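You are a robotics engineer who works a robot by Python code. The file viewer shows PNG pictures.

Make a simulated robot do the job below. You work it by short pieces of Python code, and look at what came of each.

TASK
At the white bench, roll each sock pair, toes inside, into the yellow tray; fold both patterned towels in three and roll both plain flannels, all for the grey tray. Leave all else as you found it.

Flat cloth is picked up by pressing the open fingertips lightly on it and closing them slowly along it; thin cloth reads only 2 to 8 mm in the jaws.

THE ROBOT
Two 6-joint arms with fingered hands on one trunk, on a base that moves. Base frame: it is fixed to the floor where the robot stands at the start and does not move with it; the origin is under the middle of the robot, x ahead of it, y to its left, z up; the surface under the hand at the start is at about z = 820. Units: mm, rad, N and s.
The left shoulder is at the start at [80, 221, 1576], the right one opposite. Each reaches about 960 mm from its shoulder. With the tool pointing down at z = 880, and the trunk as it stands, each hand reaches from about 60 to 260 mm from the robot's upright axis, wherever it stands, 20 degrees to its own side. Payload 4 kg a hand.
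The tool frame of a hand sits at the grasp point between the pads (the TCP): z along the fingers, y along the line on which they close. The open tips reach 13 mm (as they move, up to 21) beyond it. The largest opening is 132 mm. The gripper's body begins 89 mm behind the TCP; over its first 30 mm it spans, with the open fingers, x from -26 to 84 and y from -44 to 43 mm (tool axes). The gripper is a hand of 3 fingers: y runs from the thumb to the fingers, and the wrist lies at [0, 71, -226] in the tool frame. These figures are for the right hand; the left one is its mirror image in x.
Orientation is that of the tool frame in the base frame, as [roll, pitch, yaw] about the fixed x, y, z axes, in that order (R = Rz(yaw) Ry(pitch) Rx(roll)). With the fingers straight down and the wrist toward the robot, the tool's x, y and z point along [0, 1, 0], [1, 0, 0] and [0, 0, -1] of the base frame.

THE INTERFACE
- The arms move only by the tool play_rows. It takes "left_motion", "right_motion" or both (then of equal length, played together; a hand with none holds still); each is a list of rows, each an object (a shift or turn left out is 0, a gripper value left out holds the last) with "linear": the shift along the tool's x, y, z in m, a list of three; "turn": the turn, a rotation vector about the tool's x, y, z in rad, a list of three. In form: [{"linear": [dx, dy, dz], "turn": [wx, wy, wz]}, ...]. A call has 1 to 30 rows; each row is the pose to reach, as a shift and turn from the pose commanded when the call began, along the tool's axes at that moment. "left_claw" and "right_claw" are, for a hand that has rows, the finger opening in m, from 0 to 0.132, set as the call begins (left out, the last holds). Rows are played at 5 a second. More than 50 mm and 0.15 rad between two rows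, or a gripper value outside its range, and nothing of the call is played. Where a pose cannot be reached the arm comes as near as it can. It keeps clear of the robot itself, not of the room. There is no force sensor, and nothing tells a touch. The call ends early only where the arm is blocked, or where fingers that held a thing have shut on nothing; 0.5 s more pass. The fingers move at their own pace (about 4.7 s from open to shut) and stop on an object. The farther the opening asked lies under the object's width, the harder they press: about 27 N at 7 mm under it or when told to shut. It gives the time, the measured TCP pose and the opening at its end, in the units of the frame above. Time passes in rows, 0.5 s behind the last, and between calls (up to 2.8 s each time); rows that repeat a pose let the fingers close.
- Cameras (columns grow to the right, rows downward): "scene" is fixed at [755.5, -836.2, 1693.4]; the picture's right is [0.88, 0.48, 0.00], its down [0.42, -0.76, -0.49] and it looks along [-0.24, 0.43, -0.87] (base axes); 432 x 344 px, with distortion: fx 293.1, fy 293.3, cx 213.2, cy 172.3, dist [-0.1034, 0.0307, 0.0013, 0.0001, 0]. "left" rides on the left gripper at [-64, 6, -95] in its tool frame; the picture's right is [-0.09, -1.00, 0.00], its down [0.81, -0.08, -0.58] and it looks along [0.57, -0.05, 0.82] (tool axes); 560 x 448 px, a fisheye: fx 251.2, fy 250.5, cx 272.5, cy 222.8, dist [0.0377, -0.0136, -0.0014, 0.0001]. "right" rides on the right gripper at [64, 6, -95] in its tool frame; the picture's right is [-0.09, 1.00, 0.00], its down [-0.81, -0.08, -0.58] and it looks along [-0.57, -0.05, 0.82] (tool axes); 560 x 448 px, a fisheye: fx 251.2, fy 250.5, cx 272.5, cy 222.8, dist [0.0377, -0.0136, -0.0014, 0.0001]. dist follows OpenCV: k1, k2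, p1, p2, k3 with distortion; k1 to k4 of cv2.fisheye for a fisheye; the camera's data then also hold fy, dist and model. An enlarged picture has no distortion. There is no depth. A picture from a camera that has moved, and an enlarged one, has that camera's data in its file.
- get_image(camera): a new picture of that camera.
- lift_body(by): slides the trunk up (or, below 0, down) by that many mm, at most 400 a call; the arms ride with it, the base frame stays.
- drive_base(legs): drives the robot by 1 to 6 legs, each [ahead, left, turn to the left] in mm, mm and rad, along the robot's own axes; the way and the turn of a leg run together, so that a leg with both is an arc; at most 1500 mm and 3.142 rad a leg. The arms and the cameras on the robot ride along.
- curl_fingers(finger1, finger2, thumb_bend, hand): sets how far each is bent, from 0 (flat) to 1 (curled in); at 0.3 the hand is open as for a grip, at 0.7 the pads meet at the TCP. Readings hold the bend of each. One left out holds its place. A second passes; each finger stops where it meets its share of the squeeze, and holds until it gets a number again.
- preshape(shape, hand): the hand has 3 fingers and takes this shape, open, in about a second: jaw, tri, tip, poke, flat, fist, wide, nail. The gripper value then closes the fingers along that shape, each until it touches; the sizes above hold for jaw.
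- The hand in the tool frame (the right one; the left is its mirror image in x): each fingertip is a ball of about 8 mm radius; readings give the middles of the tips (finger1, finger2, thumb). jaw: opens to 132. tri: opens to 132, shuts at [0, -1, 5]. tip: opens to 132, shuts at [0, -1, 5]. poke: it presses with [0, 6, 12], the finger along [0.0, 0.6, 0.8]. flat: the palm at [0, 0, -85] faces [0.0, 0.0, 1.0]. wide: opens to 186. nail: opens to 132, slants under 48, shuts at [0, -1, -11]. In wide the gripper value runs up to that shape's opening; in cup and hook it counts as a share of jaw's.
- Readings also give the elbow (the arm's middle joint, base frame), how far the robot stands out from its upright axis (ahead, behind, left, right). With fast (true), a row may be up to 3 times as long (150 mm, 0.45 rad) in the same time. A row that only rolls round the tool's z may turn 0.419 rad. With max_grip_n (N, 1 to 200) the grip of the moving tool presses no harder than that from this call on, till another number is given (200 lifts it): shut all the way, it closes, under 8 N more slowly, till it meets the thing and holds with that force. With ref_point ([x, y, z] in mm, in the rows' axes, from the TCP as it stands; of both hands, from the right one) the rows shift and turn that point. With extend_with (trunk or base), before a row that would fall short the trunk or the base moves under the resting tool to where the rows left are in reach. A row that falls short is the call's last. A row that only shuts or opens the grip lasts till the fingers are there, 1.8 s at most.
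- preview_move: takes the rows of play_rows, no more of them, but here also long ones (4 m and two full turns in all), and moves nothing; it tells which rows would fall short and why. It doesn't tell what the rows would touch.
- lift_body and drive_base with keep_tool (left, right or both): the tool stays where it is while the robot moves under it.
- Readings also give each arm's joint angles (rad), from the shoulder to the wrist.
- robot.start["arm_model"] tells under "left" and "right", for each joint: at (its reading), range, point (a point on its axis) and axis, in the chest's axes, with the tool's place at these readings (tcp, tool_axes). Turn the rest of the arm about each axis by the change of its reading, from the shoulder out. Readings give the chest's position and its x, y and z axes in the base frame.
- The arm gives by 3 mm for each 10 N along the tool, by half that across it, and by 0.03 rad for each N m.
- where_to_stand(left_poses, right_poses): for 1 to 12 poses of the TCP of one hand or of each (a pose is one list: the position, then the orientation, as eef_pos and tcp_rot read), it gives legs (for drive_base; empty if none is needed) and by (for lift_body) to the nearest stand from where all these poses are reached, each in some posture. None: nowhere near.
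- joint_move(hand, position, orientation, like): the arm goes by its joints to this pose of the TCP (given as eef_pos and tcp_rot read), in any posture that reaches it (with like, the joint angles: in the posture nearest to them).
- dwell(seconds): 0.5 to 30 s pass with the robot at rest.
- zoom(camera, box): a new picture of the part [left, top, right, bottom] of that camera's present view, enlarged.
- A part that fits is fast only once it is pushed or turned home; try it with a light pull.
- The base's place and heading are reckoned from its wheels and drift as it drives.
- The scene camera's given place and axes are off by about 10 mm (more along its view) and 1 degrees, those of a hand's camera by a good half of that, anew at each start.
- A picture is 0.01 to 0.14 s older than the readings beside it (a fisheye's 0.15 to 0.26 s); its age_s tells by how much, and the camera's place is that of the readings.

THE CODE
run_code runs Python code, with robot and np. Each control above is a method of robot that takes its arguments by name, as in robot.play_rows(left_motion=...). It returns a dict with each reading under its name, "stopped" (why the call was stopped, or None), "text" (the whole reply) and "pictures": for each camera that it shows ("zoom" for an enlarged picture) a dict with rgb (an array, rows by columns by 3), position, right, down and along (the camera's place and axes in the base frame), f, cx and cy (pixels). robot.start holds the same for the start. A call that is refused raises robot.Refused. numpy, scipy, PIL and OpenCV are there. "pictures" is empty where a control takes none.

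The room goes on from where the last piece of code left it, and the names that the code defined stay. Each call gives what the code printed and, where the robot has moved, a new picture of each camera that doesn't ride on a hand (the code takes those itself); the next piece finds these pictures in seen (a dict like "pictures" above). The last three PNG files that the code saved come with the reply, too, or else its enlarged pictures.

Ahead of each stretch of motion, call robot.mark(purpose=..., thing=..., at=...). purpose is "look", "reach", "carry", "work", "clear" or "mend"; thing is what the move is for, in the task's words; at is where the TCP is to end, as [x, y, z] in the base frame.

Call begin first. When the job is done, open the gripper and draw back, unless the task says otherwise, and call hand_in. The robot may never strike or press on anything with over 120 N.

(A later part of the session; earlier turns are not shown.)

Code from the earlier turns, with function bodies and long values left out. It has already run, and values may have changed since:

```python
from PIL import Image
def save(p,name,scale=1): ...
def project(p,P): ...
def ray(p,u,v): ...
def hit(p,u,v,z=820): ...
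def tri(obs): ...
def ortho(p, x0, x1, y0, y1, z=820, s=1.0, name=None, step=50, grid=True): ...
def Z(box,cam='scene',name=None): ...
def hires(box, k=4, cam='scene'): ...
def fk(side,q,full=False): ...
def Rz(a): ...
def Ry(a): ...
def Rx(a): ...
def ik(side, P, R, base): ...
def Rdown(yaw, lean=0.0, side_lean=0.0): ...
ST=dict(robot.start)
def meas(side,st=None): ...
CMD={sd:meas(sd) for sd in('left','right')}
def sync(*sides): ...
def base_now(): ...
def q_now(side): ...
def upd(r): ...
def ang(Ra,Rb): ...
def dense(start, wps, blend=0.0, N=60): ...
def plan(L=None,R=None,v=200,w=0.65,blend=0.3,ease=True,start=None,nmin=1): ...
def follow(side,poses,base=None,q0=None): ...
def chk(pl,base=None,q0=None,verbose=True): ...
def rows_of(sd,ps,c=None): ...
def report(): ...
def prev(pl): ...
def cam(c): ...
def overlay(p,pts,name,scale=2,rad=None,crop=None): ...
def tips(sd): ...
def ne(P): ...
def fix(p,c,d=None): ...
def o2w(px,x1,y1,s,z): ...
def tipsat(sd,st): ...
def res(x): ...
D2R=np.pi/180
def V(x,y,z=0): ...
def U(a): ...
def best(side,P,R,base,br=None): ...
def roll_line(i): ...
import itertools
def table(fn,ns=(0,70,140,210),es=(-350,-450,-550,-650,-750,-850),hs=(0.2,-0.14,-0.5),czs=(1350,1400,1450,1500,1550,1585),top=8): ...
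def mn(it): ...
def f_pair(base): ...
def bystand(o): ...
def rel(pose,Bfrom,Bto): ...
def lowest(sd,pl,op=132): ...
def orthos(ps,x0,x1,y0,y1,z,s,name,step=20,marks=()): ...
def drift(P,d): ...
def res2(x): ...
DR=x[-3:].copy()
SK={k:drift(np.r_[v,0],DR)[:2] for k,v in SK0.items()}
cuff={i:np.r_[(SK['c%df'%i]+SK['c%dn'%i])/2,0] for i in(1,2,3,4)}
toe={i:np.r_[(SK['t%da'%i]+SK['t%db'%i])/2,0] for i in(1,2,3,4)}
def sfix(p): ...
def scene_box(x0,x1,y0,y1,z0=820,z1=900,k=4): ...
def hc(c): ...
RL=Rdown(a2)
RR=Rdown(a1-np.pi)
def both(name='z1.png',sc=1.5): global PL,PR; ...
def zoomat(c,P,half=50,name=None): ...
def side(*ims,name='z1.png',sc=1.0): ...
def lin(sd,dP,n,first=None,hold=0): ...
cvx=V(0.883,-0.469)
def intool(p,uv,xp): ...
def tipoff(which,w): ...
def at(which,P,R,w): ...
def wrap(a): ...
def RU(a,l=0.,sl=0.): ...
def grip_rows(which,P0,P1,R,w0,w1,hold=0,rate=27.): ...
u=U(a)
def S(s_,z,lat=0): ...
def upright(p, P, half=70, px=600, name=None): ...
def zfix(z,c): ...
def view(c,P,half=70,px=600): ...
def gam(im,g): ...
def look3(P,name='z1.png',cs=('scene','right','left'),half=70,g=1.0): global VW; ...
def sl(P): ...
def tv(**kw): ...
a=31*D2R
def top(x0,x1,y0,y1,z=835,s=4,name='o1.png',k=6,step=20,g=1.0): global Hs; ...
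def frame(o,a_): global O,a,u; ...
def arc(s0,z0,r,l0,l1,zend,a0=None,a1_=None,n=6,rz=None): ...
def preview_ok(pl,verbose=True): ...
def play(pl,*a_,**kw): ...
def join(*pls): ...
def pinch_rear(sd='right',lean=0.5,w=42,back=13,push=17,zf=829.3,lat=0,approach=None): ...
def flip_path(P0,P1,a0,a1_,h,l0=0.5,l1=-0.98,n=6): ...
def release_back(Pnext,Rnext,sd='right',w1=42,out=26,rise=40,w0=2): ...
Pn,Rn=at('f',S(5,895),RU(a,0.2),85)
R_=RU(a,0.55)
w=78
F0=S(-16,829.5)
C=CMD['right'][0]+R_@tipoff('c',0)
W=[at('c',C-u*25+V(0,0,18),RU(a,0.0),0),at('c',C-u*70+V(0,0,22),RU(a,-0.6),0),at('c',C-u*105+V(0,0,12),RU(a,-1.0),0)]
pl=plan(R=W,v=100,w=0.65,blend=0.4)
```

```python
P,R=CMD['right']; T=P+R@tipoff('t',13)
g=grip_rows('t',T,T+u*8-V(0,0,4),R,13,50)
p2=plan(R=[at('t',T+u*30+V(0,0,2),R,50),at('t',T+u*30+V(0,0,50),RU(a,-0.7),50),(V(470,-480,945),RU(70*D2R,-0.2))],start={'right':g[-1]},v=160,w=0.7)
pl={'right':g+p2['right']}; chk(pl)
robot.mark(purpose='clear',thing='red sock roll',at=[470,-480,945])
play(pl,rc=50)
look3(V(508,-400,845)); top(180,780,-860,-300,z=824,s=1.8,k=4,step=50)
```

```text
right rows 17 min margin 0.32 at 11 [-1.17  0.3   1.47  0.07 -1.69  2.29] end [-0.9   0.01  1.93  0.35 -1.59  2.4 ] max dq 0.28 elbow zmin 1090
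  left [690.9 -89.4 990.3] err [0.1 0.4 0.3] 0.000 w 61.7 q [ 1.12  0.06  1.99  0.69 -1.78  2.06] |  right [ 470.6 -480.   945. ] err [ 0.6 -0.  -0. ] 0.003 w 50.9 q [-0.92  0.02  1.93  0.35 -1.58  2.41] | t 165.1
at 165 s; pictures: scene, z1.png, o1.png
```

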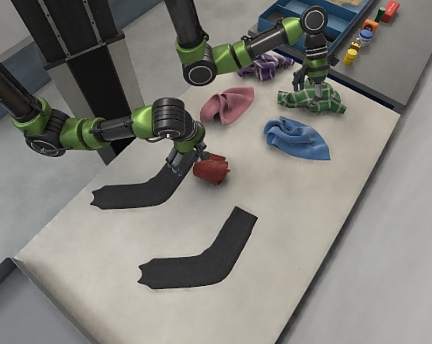

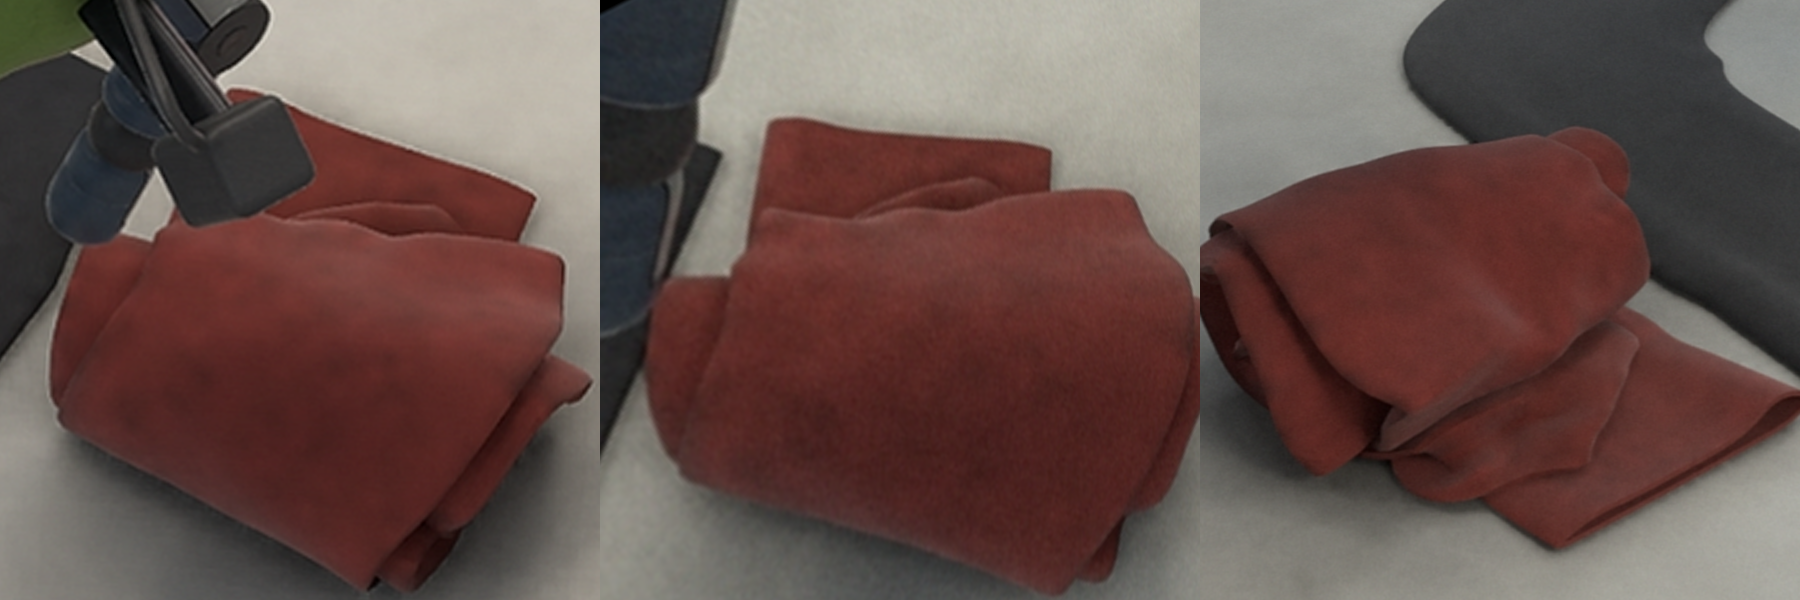

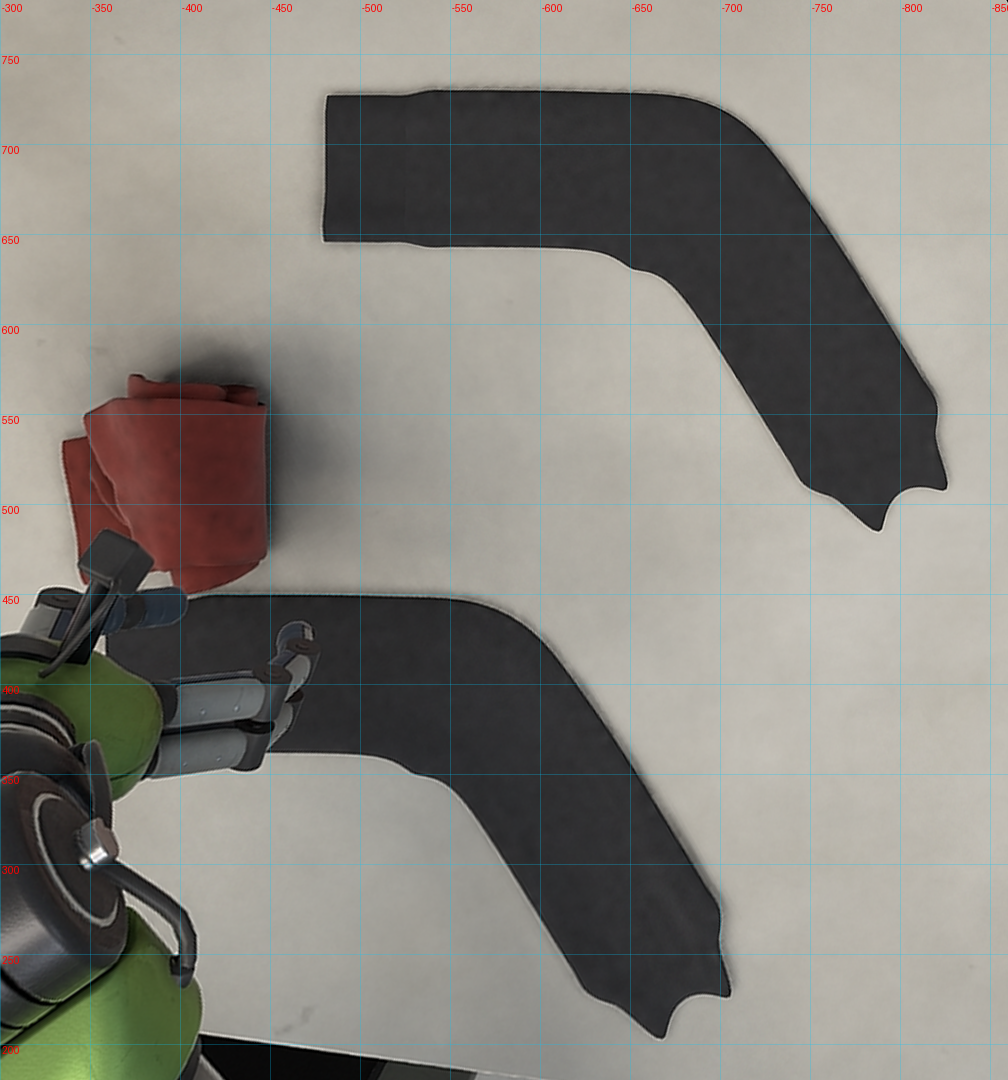

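```python
frame((517,-456),93*D2R)
robot.mark(purpose='mend',thing='red sock roll onto its cuff',at=[535,-425,856])
pinch_rear(w=50,back=12,push=14,zf=831,approach=[at('f',S(-22,895),RU(a,0.3),50)])
look3(S(25,840),'z0.png')
C=CMD['right'][0]+CMD['right'][1]@tipoff('c',0); print(C)
C2=V(538,-528,842)
W=[at('c',C2,RU(a,0.4),0)]+flip_path(C2,V(533,-420,855),a,a,44,l0=0.4,l1=-1.0)
pl=plan(R=W,v=110,w=0.65,blend=0.35); chk(pl); play(pl)
look3(V(533,-440,845))
```

```text
left [690.8 -89.5 990.3] err [0.  0.3 0.3] 0.000 w 61.7 q [ 1.12  0.06  1.99  0.69 -1.78  2.06] |  right [ 517.3 -449.4  840.6] err [ 0.6 -0.   0.9] 0.005 w 9.6 q [-0.58  0.11  1.3   1.21 -1.48  1.44] | t 170.2
[ 516.52789511 -446.99170201  835.33540431]
right rows 18 min margin 0.37 at 12 [-1.09  0.32  1.35  0.05 -1.64  2.12] end [-1.25  0.64  0.6  -0.23 -1.44  2.33] max dq 0.26 elbow zmin 1096
  left [690.8 -89.4 990.2] err [0.  0.4 0.2] 0.000 w 61.7 q [ 1.12  0.06  1.99  0.69 -1.78  2.06] |  right [ 532.9 -415.3  857.3] err [ 0.1  0.5 -0.4] 0.005 w 9.1 q [-1.26  0.64  0.6  -0.22 -1.44  2.33] | t 174.8
at 176 s; pictures: scene, z0.png, z1.png
```

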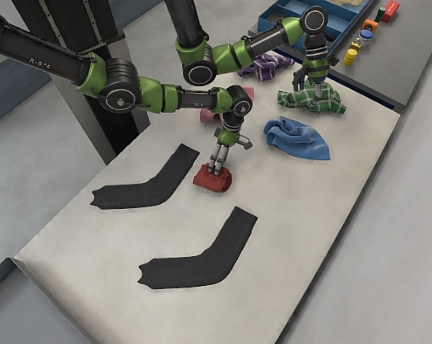

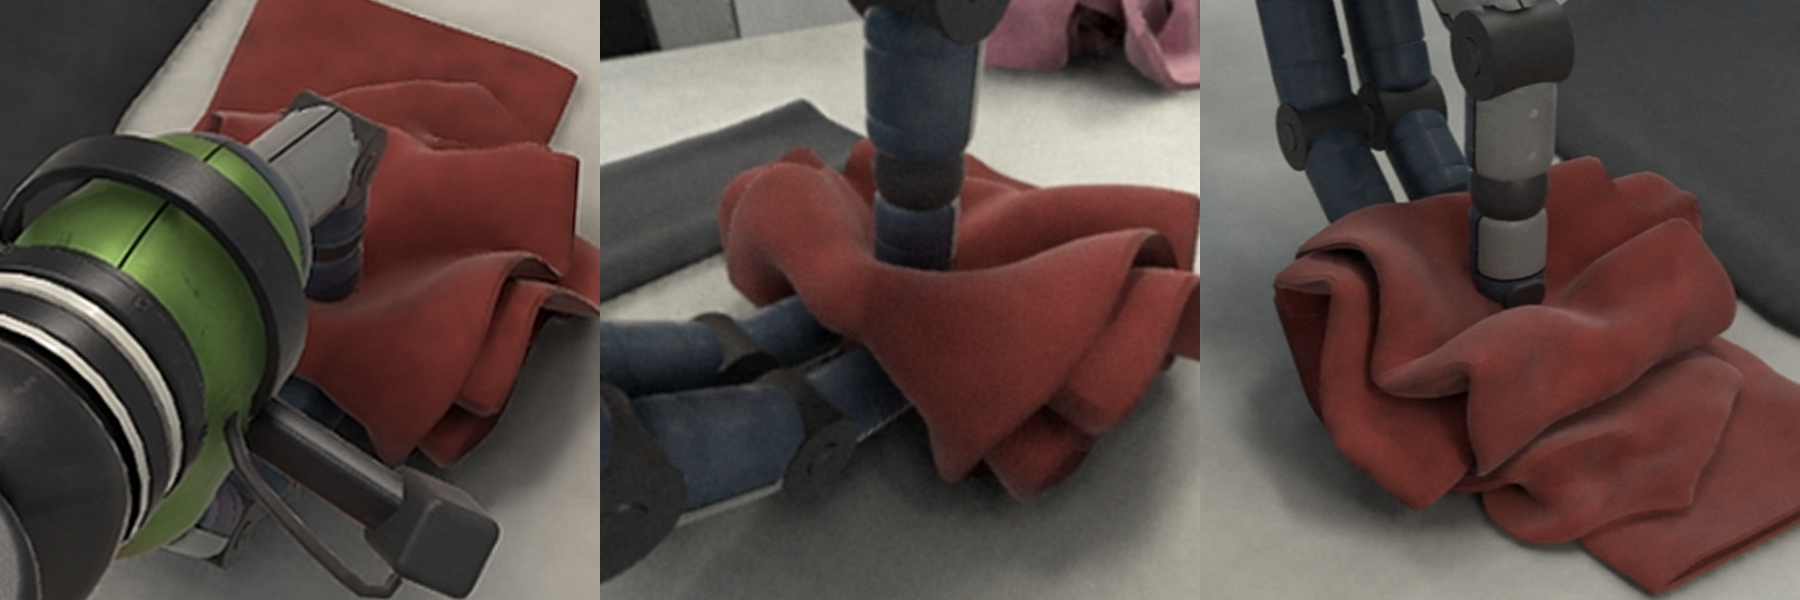

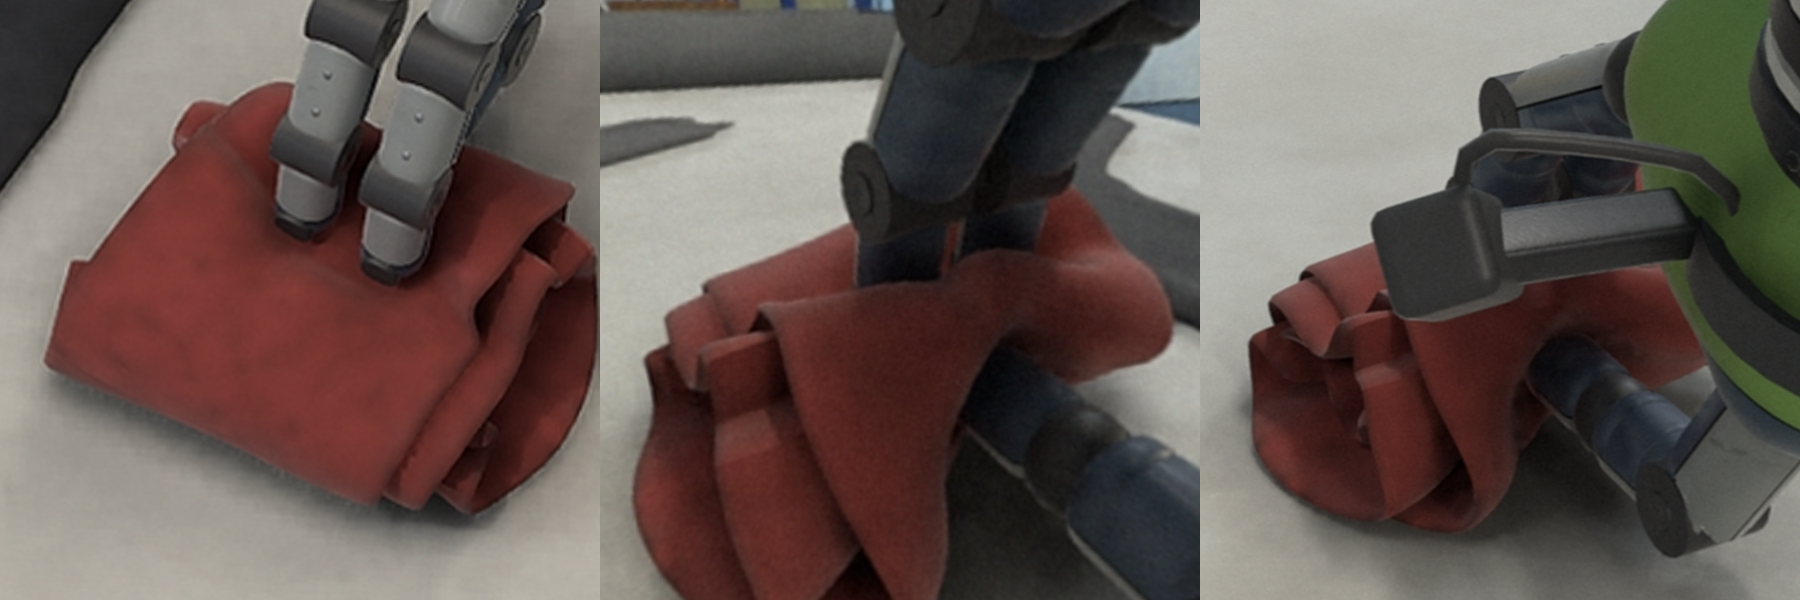

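```python
P,R=CMD['right']; T=P+R@tipoff('t',9)
g=grip_rows('t',T,T+u*6-V(0,0,5),R,9,44)
p2=plan(R=[at('t',T+u*26+V(0,0,-2),R,44),at('t',T+u*26+V(0,0,50),RU(a,-0.7),44),(V(450,-560,945),RU(55*D2R,-0.1))],start={'right':g[-1]},v=160,w=0.7)
pl={'right':g+p2['right']}; chk(pl)
robot.mark(purpose='clear',thing='red sock roll',at=[450,-560,945])
play(pl,rc=44)
look3(V(533,-440,845),half=85)
```

```text
right rows 19 min margin 0.33 at 11 [-1.13  0.32  1.44  0.05 -1.68  2.26] end [-0.66 -0.16  2.1   0.41 -1.5   2.42] max dq 0.29 elbow zmin 1088
  left [691.  -89.5 990.2] err [0.2 0.3 0.2] 0.000 w 61.7 q [ 1.12  0.06  1.98  0.69 -1.78  2.06] |  right [ 450.9 -560.   945.1] err [ 0.9 -0.   0.1] 0.002 w 44.6 q [-0.68 -0.16  2.1   0.41 -1.49  2.43] | t 180.5
at 180 s; pictures: scene, z1.png
```

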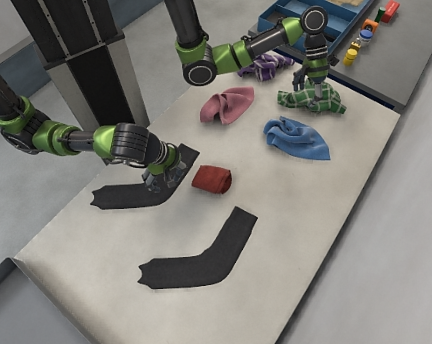

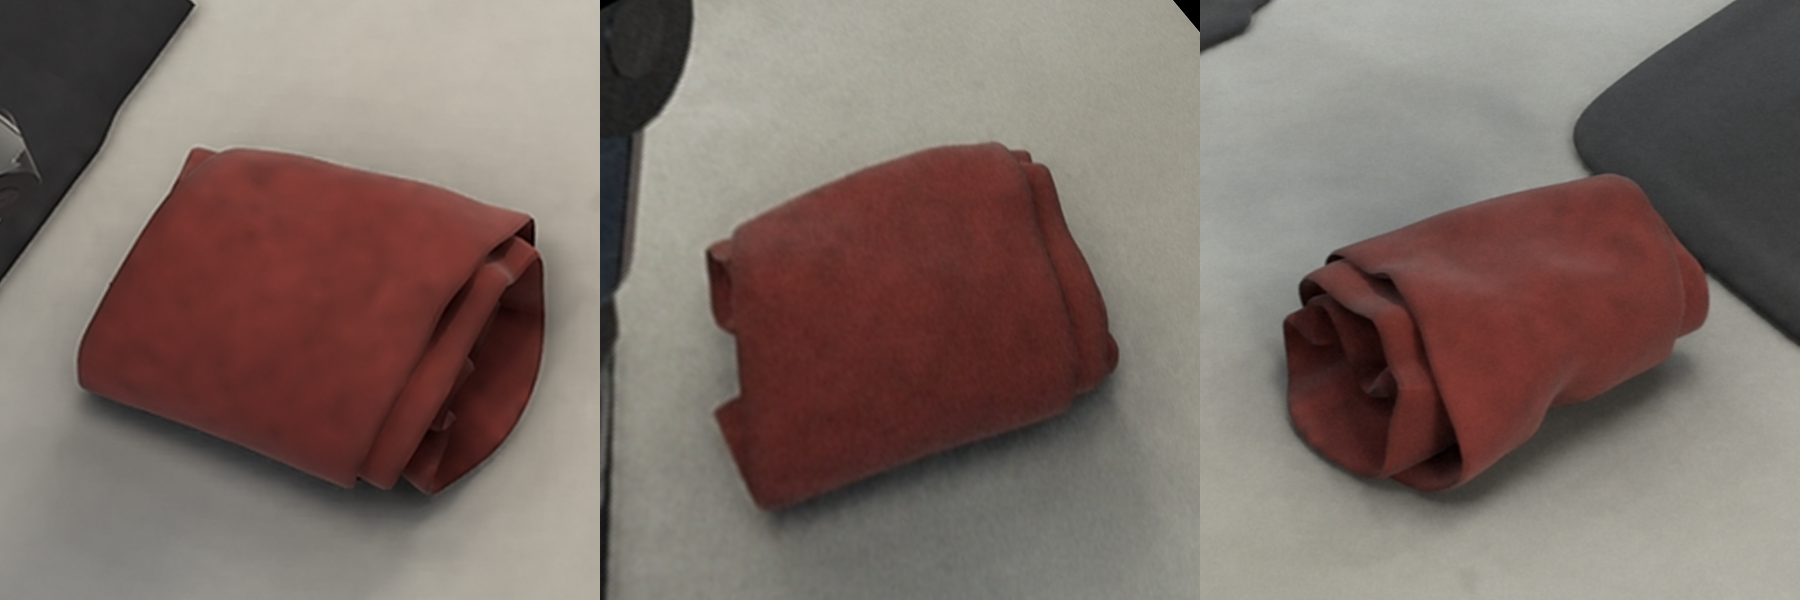

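```python
a1=32.5*D2R;a2=90.4*D2R
bn=base_now()
def f_p(base): return mn(itertools.chain((best('left',cuff[i]+V(0,-35,z),Rdown(90*D2R),base) for i in(1,3) for z in(838,950)),(best('right',toe[i]+U(a1)*40+V(0,0,z),Rdown(a1-np.pi),base) for i in(1,3) for z in(838,950))))
def rl(i):
    L=roll_line(i); return [(P+V(0,0,845),Rdown(a_-np.pi,0.5)) for P,a_ in L[:-1]]+[(P+U(a_)*30+V(0,0,855),Rdown(a_-np.pi,-1.0)) for P,a_ in L]
for cz in(1380,1420,1465,1500,1540):
    b_=(bn[0],bn[1],bn[2],cz); print(cz,round(f_p(b_),2),[round(best('right',*w_,b_),2) for w_ in rl(3)],[round(best('right',*w_,b_),2) for w_ in rl(1)])
gL=(cuff[1]-U(a2)*30+V(0,0,850),RL);gR=(toe[1]+U(a1)*45+V(0,0,850),RR)
pl=plan(L=[(V(660,-330,965),Rdown(110*D2R)),(V(480,-400,930),RL),gL],R=[(V(350,-620,935),RU(45*D2R)),(gR[0]+V(0,0,40),RR),gR]); chk(pl); print(preview_ok(pl))
kw=dict(ns=(170,210,240),es=(-400,-450,-500,-550,-600),hs=(0.05,-0.14,-0.3,-0.5),czs=(1400,1465,1500,1540))
o=table(lambda b_: mn(best('right',*w_,b_) for w_ in rl(3)),**kw)
kw['ns']=(0,40,80,120,160); kw['es']=(-300,-350,-400,-450)
o=table(lambda b_: mn(best('right',*w_,b_) for w_ in rl(1)),**kw)
```

```text
1380 -0.17 [np.float64(0.65), np.float64(0.92), np.float64(0.57), np.float64(0.27), np.float64(0.19), -1, -1, np.float64(0.47), -1] [np.float64(-0.18), np.float64(0.32), np.float64(0.47), np.float64(0.32), np.float64(-0.05), np.float64(-0.05), np.float64(0.0), np.float64(0.04), np.float64(0.17)]
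1420 -0.06 [np.float64(0.7), np.float64(0.97), np.float64(0.61), np.float64(0.18), np.float64(0.33), -1, -1, np.float64(0.19), -1] [np.float64(-0.09), np.float64(0.39), np.float64(0.59), np.float64(0.36), np.float64(0.07), np.float64(0.07), np.float64(0.12), np.float64(0.16), np.float64(0.3)]
1465 0.07 [np.float64(0.75), np.float64(1.02), np.float64(0.64), -1, np.float64(0.41), -1, -1, -1, -1] [np.float64(-0.02), np.float64(0.43), np.float64(0.7), np.float64(0.4), np.float64(0.15), np.float64(0.07), np.float64(0.25), np.float64(0.29), np.float64(0.35)]
1500 0.18 [np.float64(0.78), np.float64(1.0), np.float64(0.38), -1, -1, -1, -1, -1, -1] [np.float64(-0.02), np.float64(0.48), np.float64(0.74), np.float64(0.44), np.float64(0.15), np.float64(0.06), np.float64(0.32), np.float64(0.4), -1]
1540 0.3 [np.float64(0.82), np.float64(0.8), -1, -1, -1, -1, -1, -1, -1] [np.float64(0.05), np.float64(0.54), np.float64(0.77), np.float64(0.49), np.float64(0.14), np.float64(0.05), np.float64(0.3), np.float64(0.52), -1]
left rows 16 min margin 0.23 at 1 [ 1.04  0.02  2.03  0.69 -1.78  2.06] end [-0.1  -0.77  2.18  0.65 -1.07  1.95] max dq 0.13 elbow zmin 1088
right rows 16 min margin 0.23 at 8 [-0.3  -0.66  2.34  0.56 -1.25  2.19] end [ 0.05 -0.79  2.18  0.68 -1.14  1.82] max dq 0.11 elbow zmin 1088
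left hand would fall short: row 10, 11, 12, 13, 14, 15, 16 (row 10: the arm would meet the robot's body; short by 7.0 mm and 0.017 rad; another posture of the arm reaches the last pose; with extend_with the robot looks for a place from which the rows are in reach)
left fingertips at the last pose, as now bent (base frame): [[416.0, -350.0, 845.0], [392.0, -350.0, 845.0], [405.0, -429.0, 846.0]]
right fingertips at the last pose, as now bent (base frame): [[235.0, -690.0, 845.0], [222.0, -670.0, 845.0], [280.0, -647.0, 846.0]]
False
   [   0.23  240.   -400.      0.05 1500.  ]
   [   0.2   210.   -400.      0.05 1465.  ]
   [   0.18  240.   -400.      0.05 1465.  ]
   [   0.13  170.   -400.      0.05 1400.  ]
   [   0.13  240.   -400.     -0.3  1400.  ]
   [   0.12  210.   -400.     -0.14 1400.  ]
   [   0.1   240.   -450.      0.05 1465.  ]
   [   0.09  240.   -400.     -0.14 1400.  ]
   [   0.25   40.   -350.     -0.14 1500.  ]
   [   0.25    0.   -350.      0.05 1500.  ]
   [   0.25   40.   -300.     -0.14 1540.  ]
   [   0.24   80.   -300.     -0.5  1500.  ]
   [   0.24    0.   -350.     -0.14 1465.  ]
   [   0.23   80.   -300.     -0.3  1540.  ]
   [   0.23   40.   -350.     -0.3  1465.  ]
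   [   0.23   40.   -300.     -0.3  1500.  ]
at 180 s; pictures: scene
```

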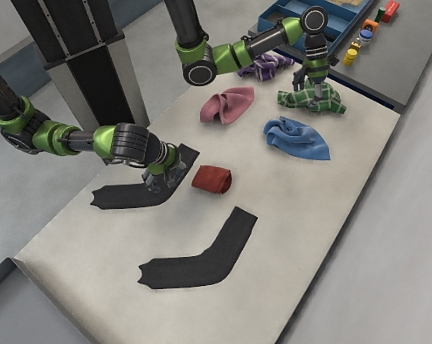

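```python
cL=cuff[3]-U(a2)*35; cR=toe[3]+U(a1)*45
robot.mark(purpose='reach',thing='far black sock',at=(cR+V(0,0,836)).tolist())
r=upd(robot.drive_base(legs=[[-150,-13,0.0]])); print(r['stopped'],ST['robot x, y, heading']); sync(); report()
pl=plan(L=[(V(600,-300,975),Rdown(110*D2R)),(cL+V(0,0,900),RL)],R=[(cR*0.5+CMD['right'][0]*[.5,.5,0]+V(0,0,935),RU(42*D2R)),(cR+V(0,0,900),RR)],v=230); chk(pl)
play(pl,lc=38,rc=38)
PL=hc('left');PR=hc('right')
PL['rgb']=gam(PL['rgb'],0.7);PR['rgb']=gam(PR['rgb'],0.7)
orthos([PL],600,760,-600,-440,824,4,'o1.png',marks=SK.values())
orthos([PR],440,600,-870,-710,824,4,'o2.png',marks=SK.values())
```

```text
None [11.7, -363.4, -0.494]
  left [553.4 -31.  989.9] err [0. 0. 0.] 0.000 w 61.7 q [ 1.12  0.06  1.99  0.69 -1.78  2.06] |  right [ 312.8 -501.3  944.6] err [0. 0. 0.] 0.000 w 44.6 q [-0.68 -0.16  2.1   0.4  -1.49  2.43] | t 182.7
left rows 14 min margin 0.23 at 0 [ 1.09  0.05  1.99  0.68 -1.78  2.07] end [ 0.05  0.49  1.12  0.64 -1.31  1.95] max dq 0.17 elbow zmin 1090
right rows 14 min margin 0.48 at 0 [-0.65 -0.15  2.09  0.41 -1.5   2.41] end [-0.07  0.47  1.15  0.6  -1.25  2.06] max dq 0.13 elbow zmin 1088
  left [ 685.9 -516.6  901.5] err [-0.8 -0.6  1.5] 0.003 w 37.4 q [ 0.05  0.48  1.15  0.64 -1.33  1.96] |  right [ 533.1 -783.5  900.2] err [-1.6 -0.1  0.2] 0.006 w 37.4 q [-0.07  0.45  1.19  0.6  -1.26  2.08] | t 185.9
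at 186 s; pictures: scene, o1.png, o2.png
```

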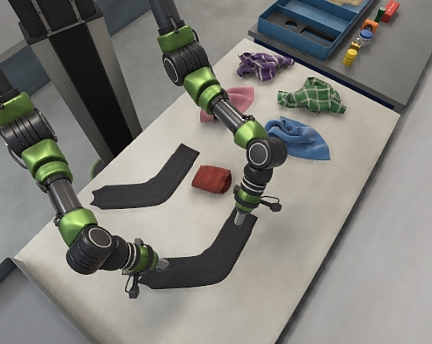

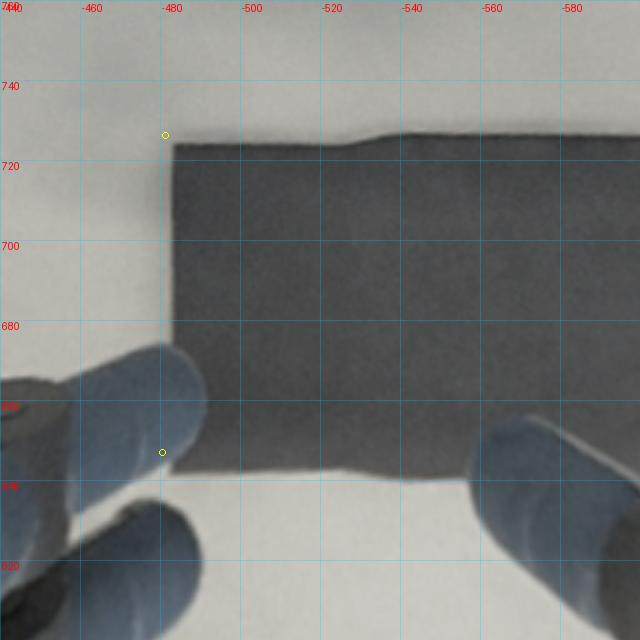

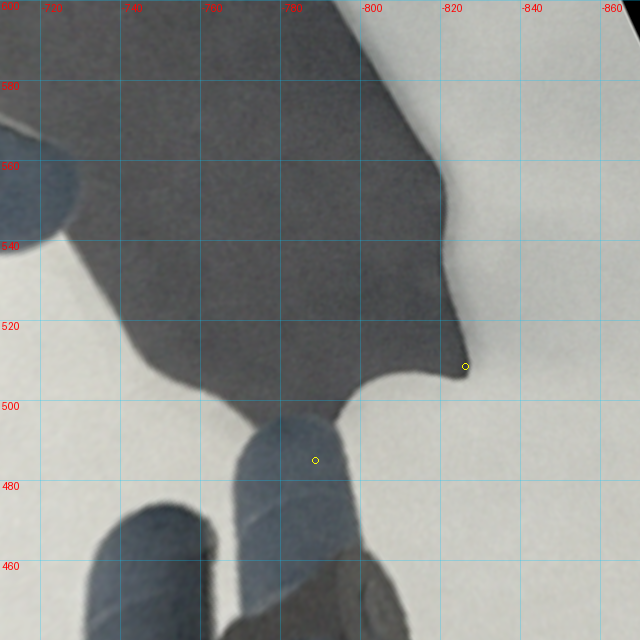

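```python
DR[:2]+=[-3,-1.5]
for i in cuff: cuff[i]=cuff[i]+V(-3,-1.5); toe[i]=toe[i]+V(-3,-1.5)
sync()
cL=cuff[3]-U(a2)*36; cR=toe[3]+U(a1)*46
pl=plan(L=[(cL+V(0,0,846),RL),(cL+V(0,0,834.3),RL)],R=[(cR+V(0,0,846),RR),(cR+V(0,0,834.3),RR)],v=90); play(pl)
pl={'left':lin('left',-U(a2)*18,7,hold=1),'right':lin('right',U(a1)*18,7,hold=1)}
play(pl,lc=0,rc=0); both('z0.png')
PL0=CMD['left'][0]*[1,1,0];PR0=CMD['right'][0]*[1,1,0]
tL=PL0+cuff[1]-cuff[3];tR=PR0+toe[1]-toe[3]
pl=plan(L=[(PL0+V(0,0,995),RL),(tL+cvx*68+V(0,0,995),RL)],R=[(PR0+V(0,0,995),RR),(tR+cvx*68+V(0,0,995),RR)],v=150,blend=0.2); chk(pl)
robot.mark(purpose='carry',thing='far black sock onto its mate',at=(tR+V(0,0,840)).tolist())
play(pl); both()
Hs=scene_box(200,600,-750,-330,820,1000); Hs['rgb']=gam(Hs['rgb'],0.7); save(Hs,'z2.png')
```

```text
left [ 684.9 -518.7  836.2] err [ 1.2 -0.2  1.9] 0.009 w 38.2 q [ 0.04  0.51  0.9   0.68 -1.15  1.81] |  right [ 533.2 -784.2  836. ] err [0.7 0.2 1.7] 0.008 w 37.7 q [-0.07  0.48  0.94  0.64 -1.08  1.94] | t 187.8
  left [ 685.  -536.6  837.3] err [ 1.1 -0.1  3. ] 0.013 w 0.0 q [ 0.02  0.55  0.84  0.68 -1.11  1.82] |  right [ 548.9 -775.6  837.1] err [ 1.2 -0.9  2.8] 0.008 w 0.0 q [-0.1   0.53  0.87  0.65 -1.05  1.95] | t 189.9
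left rows 16 min margin 0.36 at 13 [-0.04 -0.03  2.1   0.58 -1.65  2.29] end [-0.06 -0.09  2.16  0.58 -1.65  2.3 ] max dq 0.13 elbow zmin 1088
right rows 16 min margin 0.38 at 15 [-0.08 -0.1   2.18  0.56 -1.63  2.33] end [-0.08 -0.1   2.18  0.56 -1.63  2.33] max dq 0.13 elbow zmin 1088
  left [ 462.3 -447.4  993.4] err [-0.4 -0.2 -1.6] 0.007 w 0.0 q [-0.05 -0.1   2.17  0.58 -1.64  2.29] |  right [ 326.9 -686.7  995.1] err [ 0.6 -0.2  0.1] 0.008 w 0.0 q [-0.09 -0.11  2.19  0.55 -1.63  2.33] | t 194.5
at 195 s; pictures: scene, z0.png, z1.png, z2.png
```

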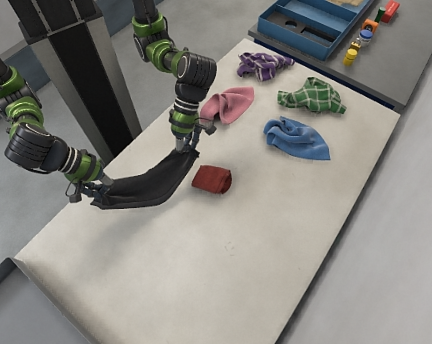

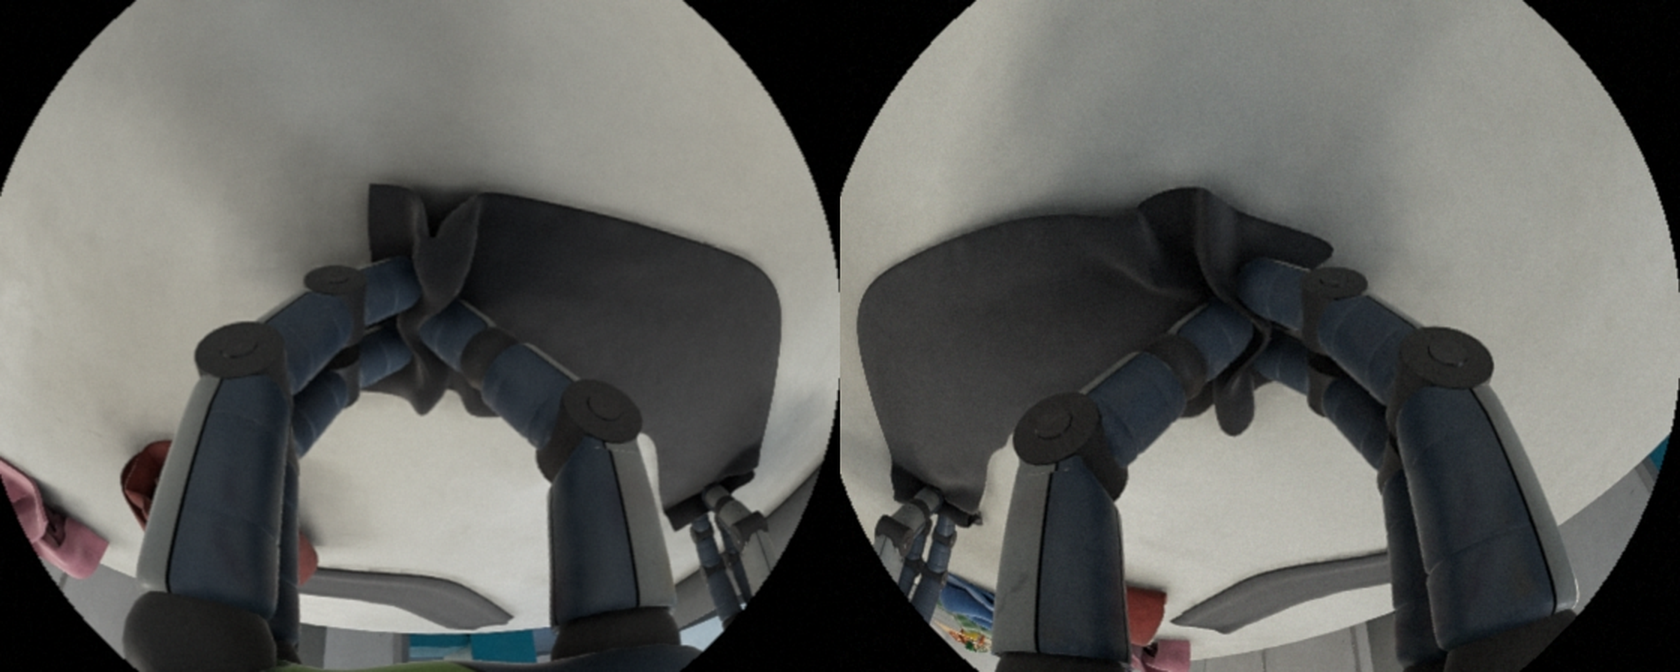

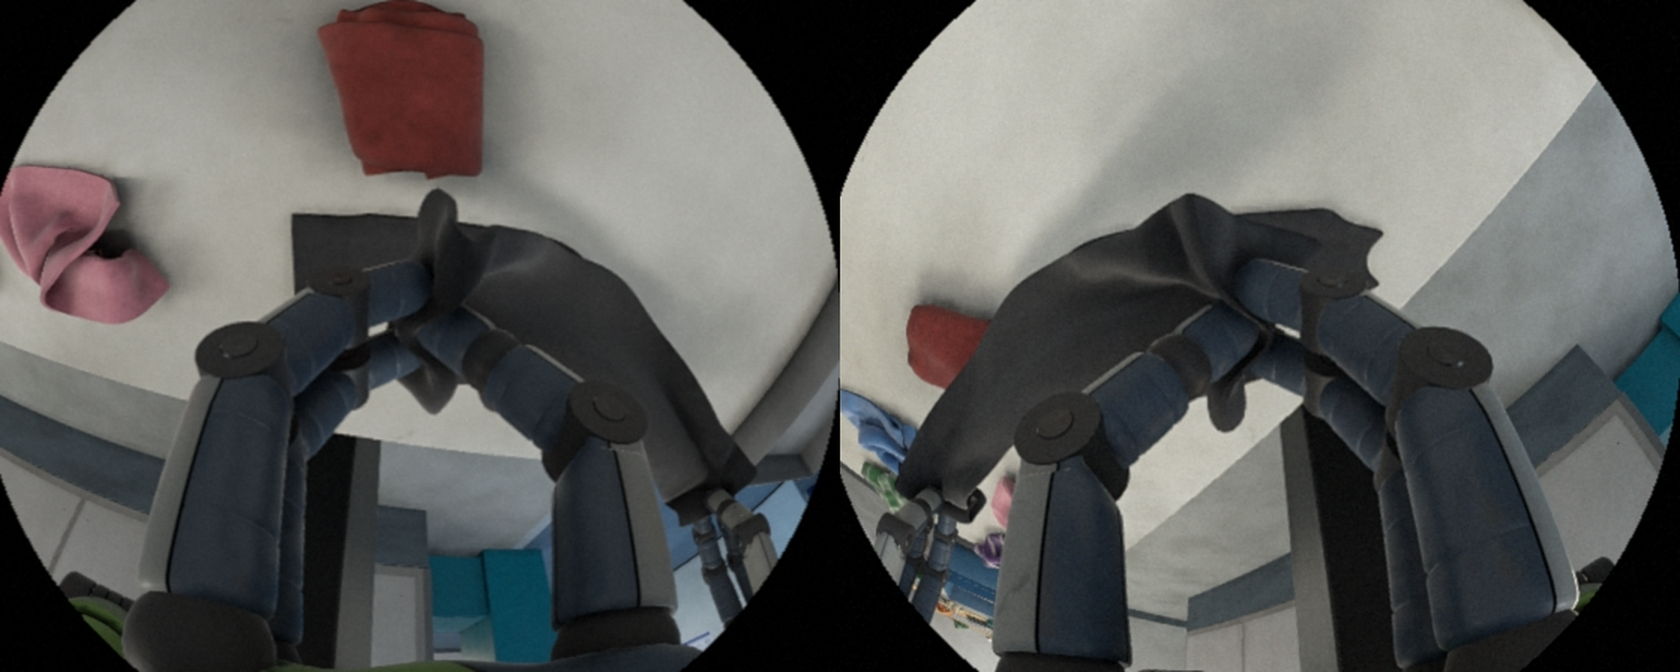

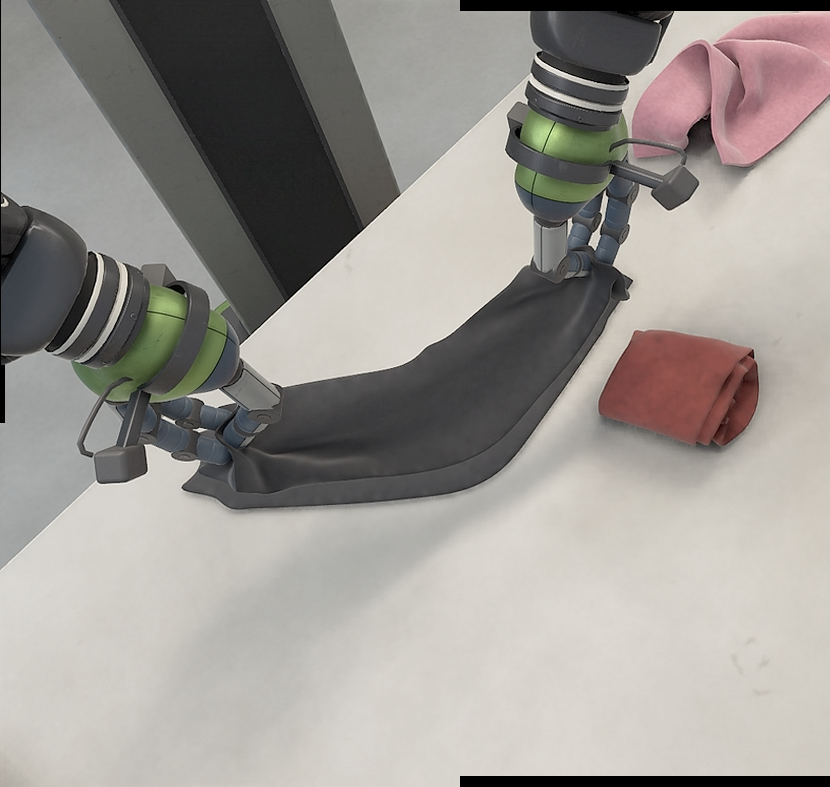

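```python
def curve_hit(p0,uv0,p1,poly):
    # depth along ray uv0 of p0 where it meets polyline poly seen in p1
    poly=np.array(poly,float); pp=np.vstack([np.linspace(poly[i],poly[i+1],40) for i in range(len(poly)-1)])
    d=ray(p0,*uv0); o=p0['position']; zs=np.arange(825,1010,1.); X=o+d[None]*((zs-o[2])/d[2])[:,None]
    uv=project(p1,X); e=np.linalg.norm(uv[:,None]-pp[None],axis=2).min(1); i=e.argmin(); return X[i].round(),round(e[i],1)
polyL=np.array([(530,232),(580,255),(620,285),(650,325),(690,385),(730,438)])/1.5
polyR=(np.array([(1130,230),(1070,252),(1025,283),(990,325),(950,385),(915,430)])-[840,0])/1.5
mid=(CMD['left'][0]+CMD['right'][0])/2
for uv in [(440,465),(470,458),(497,440),(530,405)]:
    X1,e1=curve_hit(Hs,uv,PL,polyL);X2,e2=curve_hit(Hs,uv,PR,polyR); print(X1,e1,X2,e2,((X1-mid)@cvx).round(),((X2-mid)@cvx).round())
for uv in [(465,490),(490,478),(510,462)]:
    X=hit(Hs,*uv,824); print(X.round(),((X-(tL+tR)/2)@cvx).round())
```

```text
[ 423. -608.  888.] 0.1 [ 424. -609.  891.] 0.2 44.0 46.0
[ 435. -589.  878.] 0.3 [ 436. -590.  880.] 0.3 46.0 47.0
[ 445. -567.  878.] 0.2 [ 448. -569.  885.] 0.3 45.0 48.0
[ 460. -537.  900.] 0.0 [ 461. -539.  904.] 0.4 44.0 46.0
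[ 426. -599.  824.] 111.0
[ 438. -581.  824.] 112.0
[ 444. -561.  824.] 109.0
at 195 s; pictures: none, as the robot has not moved
```

```python
arcp=[(61,945),(53,905),(34,870),(11,850),(0,839.5)]
pl=plan(L=[(tL+cvx*a_+V(0,0,z),RL) for a_,z in arcp],R=[(tR+cvx*a_+V(0,0,z),RR) for a_,z in arcp],v=90,blend=0.4)
play(pl); 
def both(name='z1.png',sc=1.5,g=1.0):
    global PL,PR
    PL=hc('left');PR=hc('right')
    Image.fromarray(gam(np.hstack([PL['rgb'],PR['rgb']]),g)).resize((int(1120*sc),int(448*sc)),Image.LANCZOS).save(name)
both(g=0.7); top(170,520,-740,-320,z=826,s=2.4,step=50,g=0.6)
```

```text
left [ 403.1 -416.3  839.2] err [ 0.4 -1.  -0.3] 0.010 w 0.0 q [-0.07 -0.34  1.92  0.61 -1.22  2.03] |  right [ 265.9 -655.   840.2] err [-0.4 -0.4  0.7] 0.008 w 0.0 q [-0.11 -0.36  1.94  0.59 -1.19  2.08] | t 197.8
at 200 s; pictures: scene, z1.png, o1.png
```

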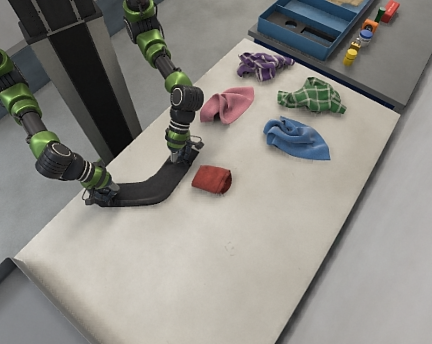

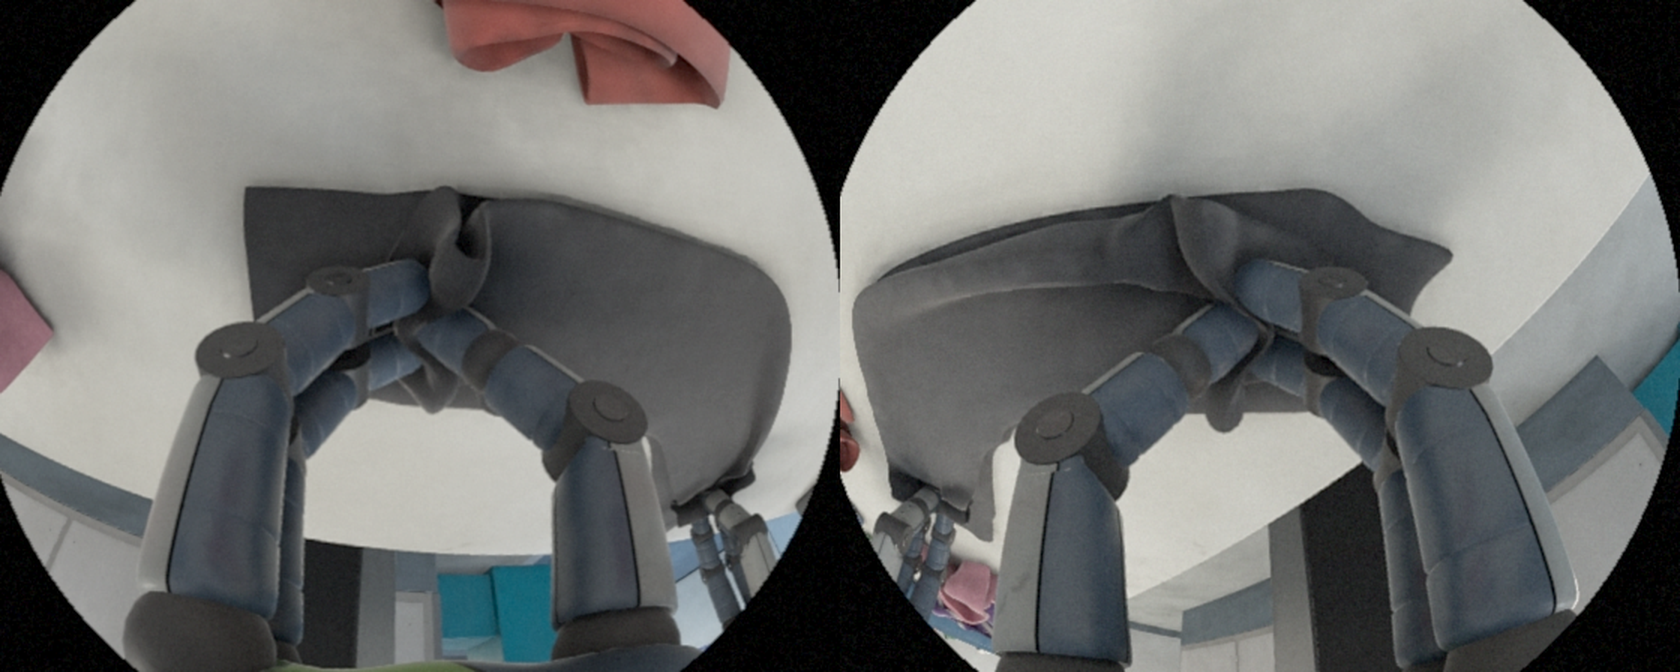

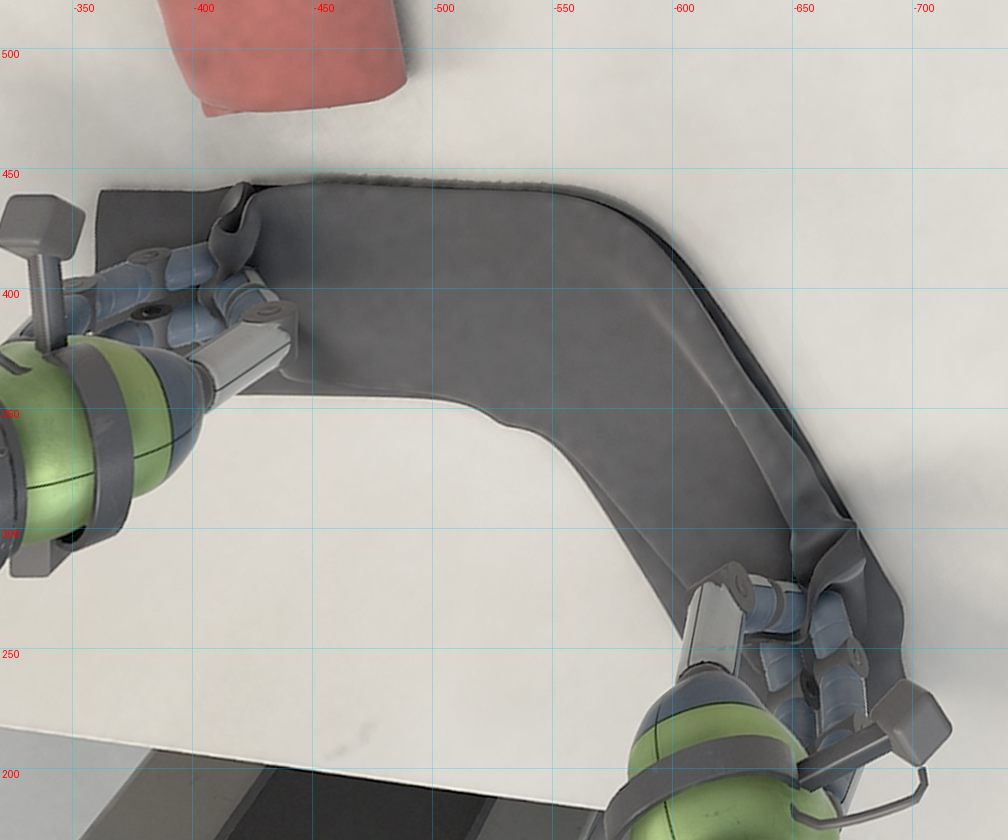

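```python
pl={'left':lin('left',U(a2)*20,8,V(0,0,-0.8)),'right':lin('right',-U(a1)*20,8,V(0,0,-0.3))}
robot.mark(purpose='clear',thing='black sock pair',at=pl['right'][-1][0].tolist())
play(pl,lc=44,rc=44); both('z0.png',g=0.7)
PLc=CMD['left'][0];PRc=CMD['right'][0]
pL_=plan(L=[(PLc+V(5,0,45),RL),(V(520,-270,975),Rdown(110*D2R)),(V(560,-20,990),Rdown(140*D2R))],v=200)
pR_=plan(R=[(PRc+V(0,0,20),RR),(PRc-U(a1)*8+V(0,0,40),RR)],v=100)
play(join(pL_,pR_))
top(170,520,-740,-320,z=826,s=2.4,step=50,g=0.6)
PR=hc('right');PR['rgb']=gam(PR['rgb'],0.6);orthos([PR],170,400,-750,-540,826,4,'o2.png')
```

```text
left [ 402.5 -395.   837.3] err [-0.   0.3 -1.4] 0.007 w 23.8 q [ 0.   -0.37  1.94  0.64 -1.25  1.96] |  right [ 249.5 -665.9  839.3] err [ 0.1 -0.6  0.1] 0.008 w 34.3 q [-0.04 -0.39  1.96  0.61 -1.23  2.01] | t 202.8
  left [559.4 -19.3 988.2] err [-0.6  0.7 -1.8] 0.009 w 44.4 q [ 1.14  0.09  1.94  0.7  -1.78  2.04] |  right [ 243.3 -669.2  879.4] err [0.6 0.4 0.2] 0.008 w 44.4 q [-0.02 -0.4   2.09  0.6  -1.33  2.06] | t 206.5
at 207 s; pictures: scene, z0.png, o1.png, o2.png
```

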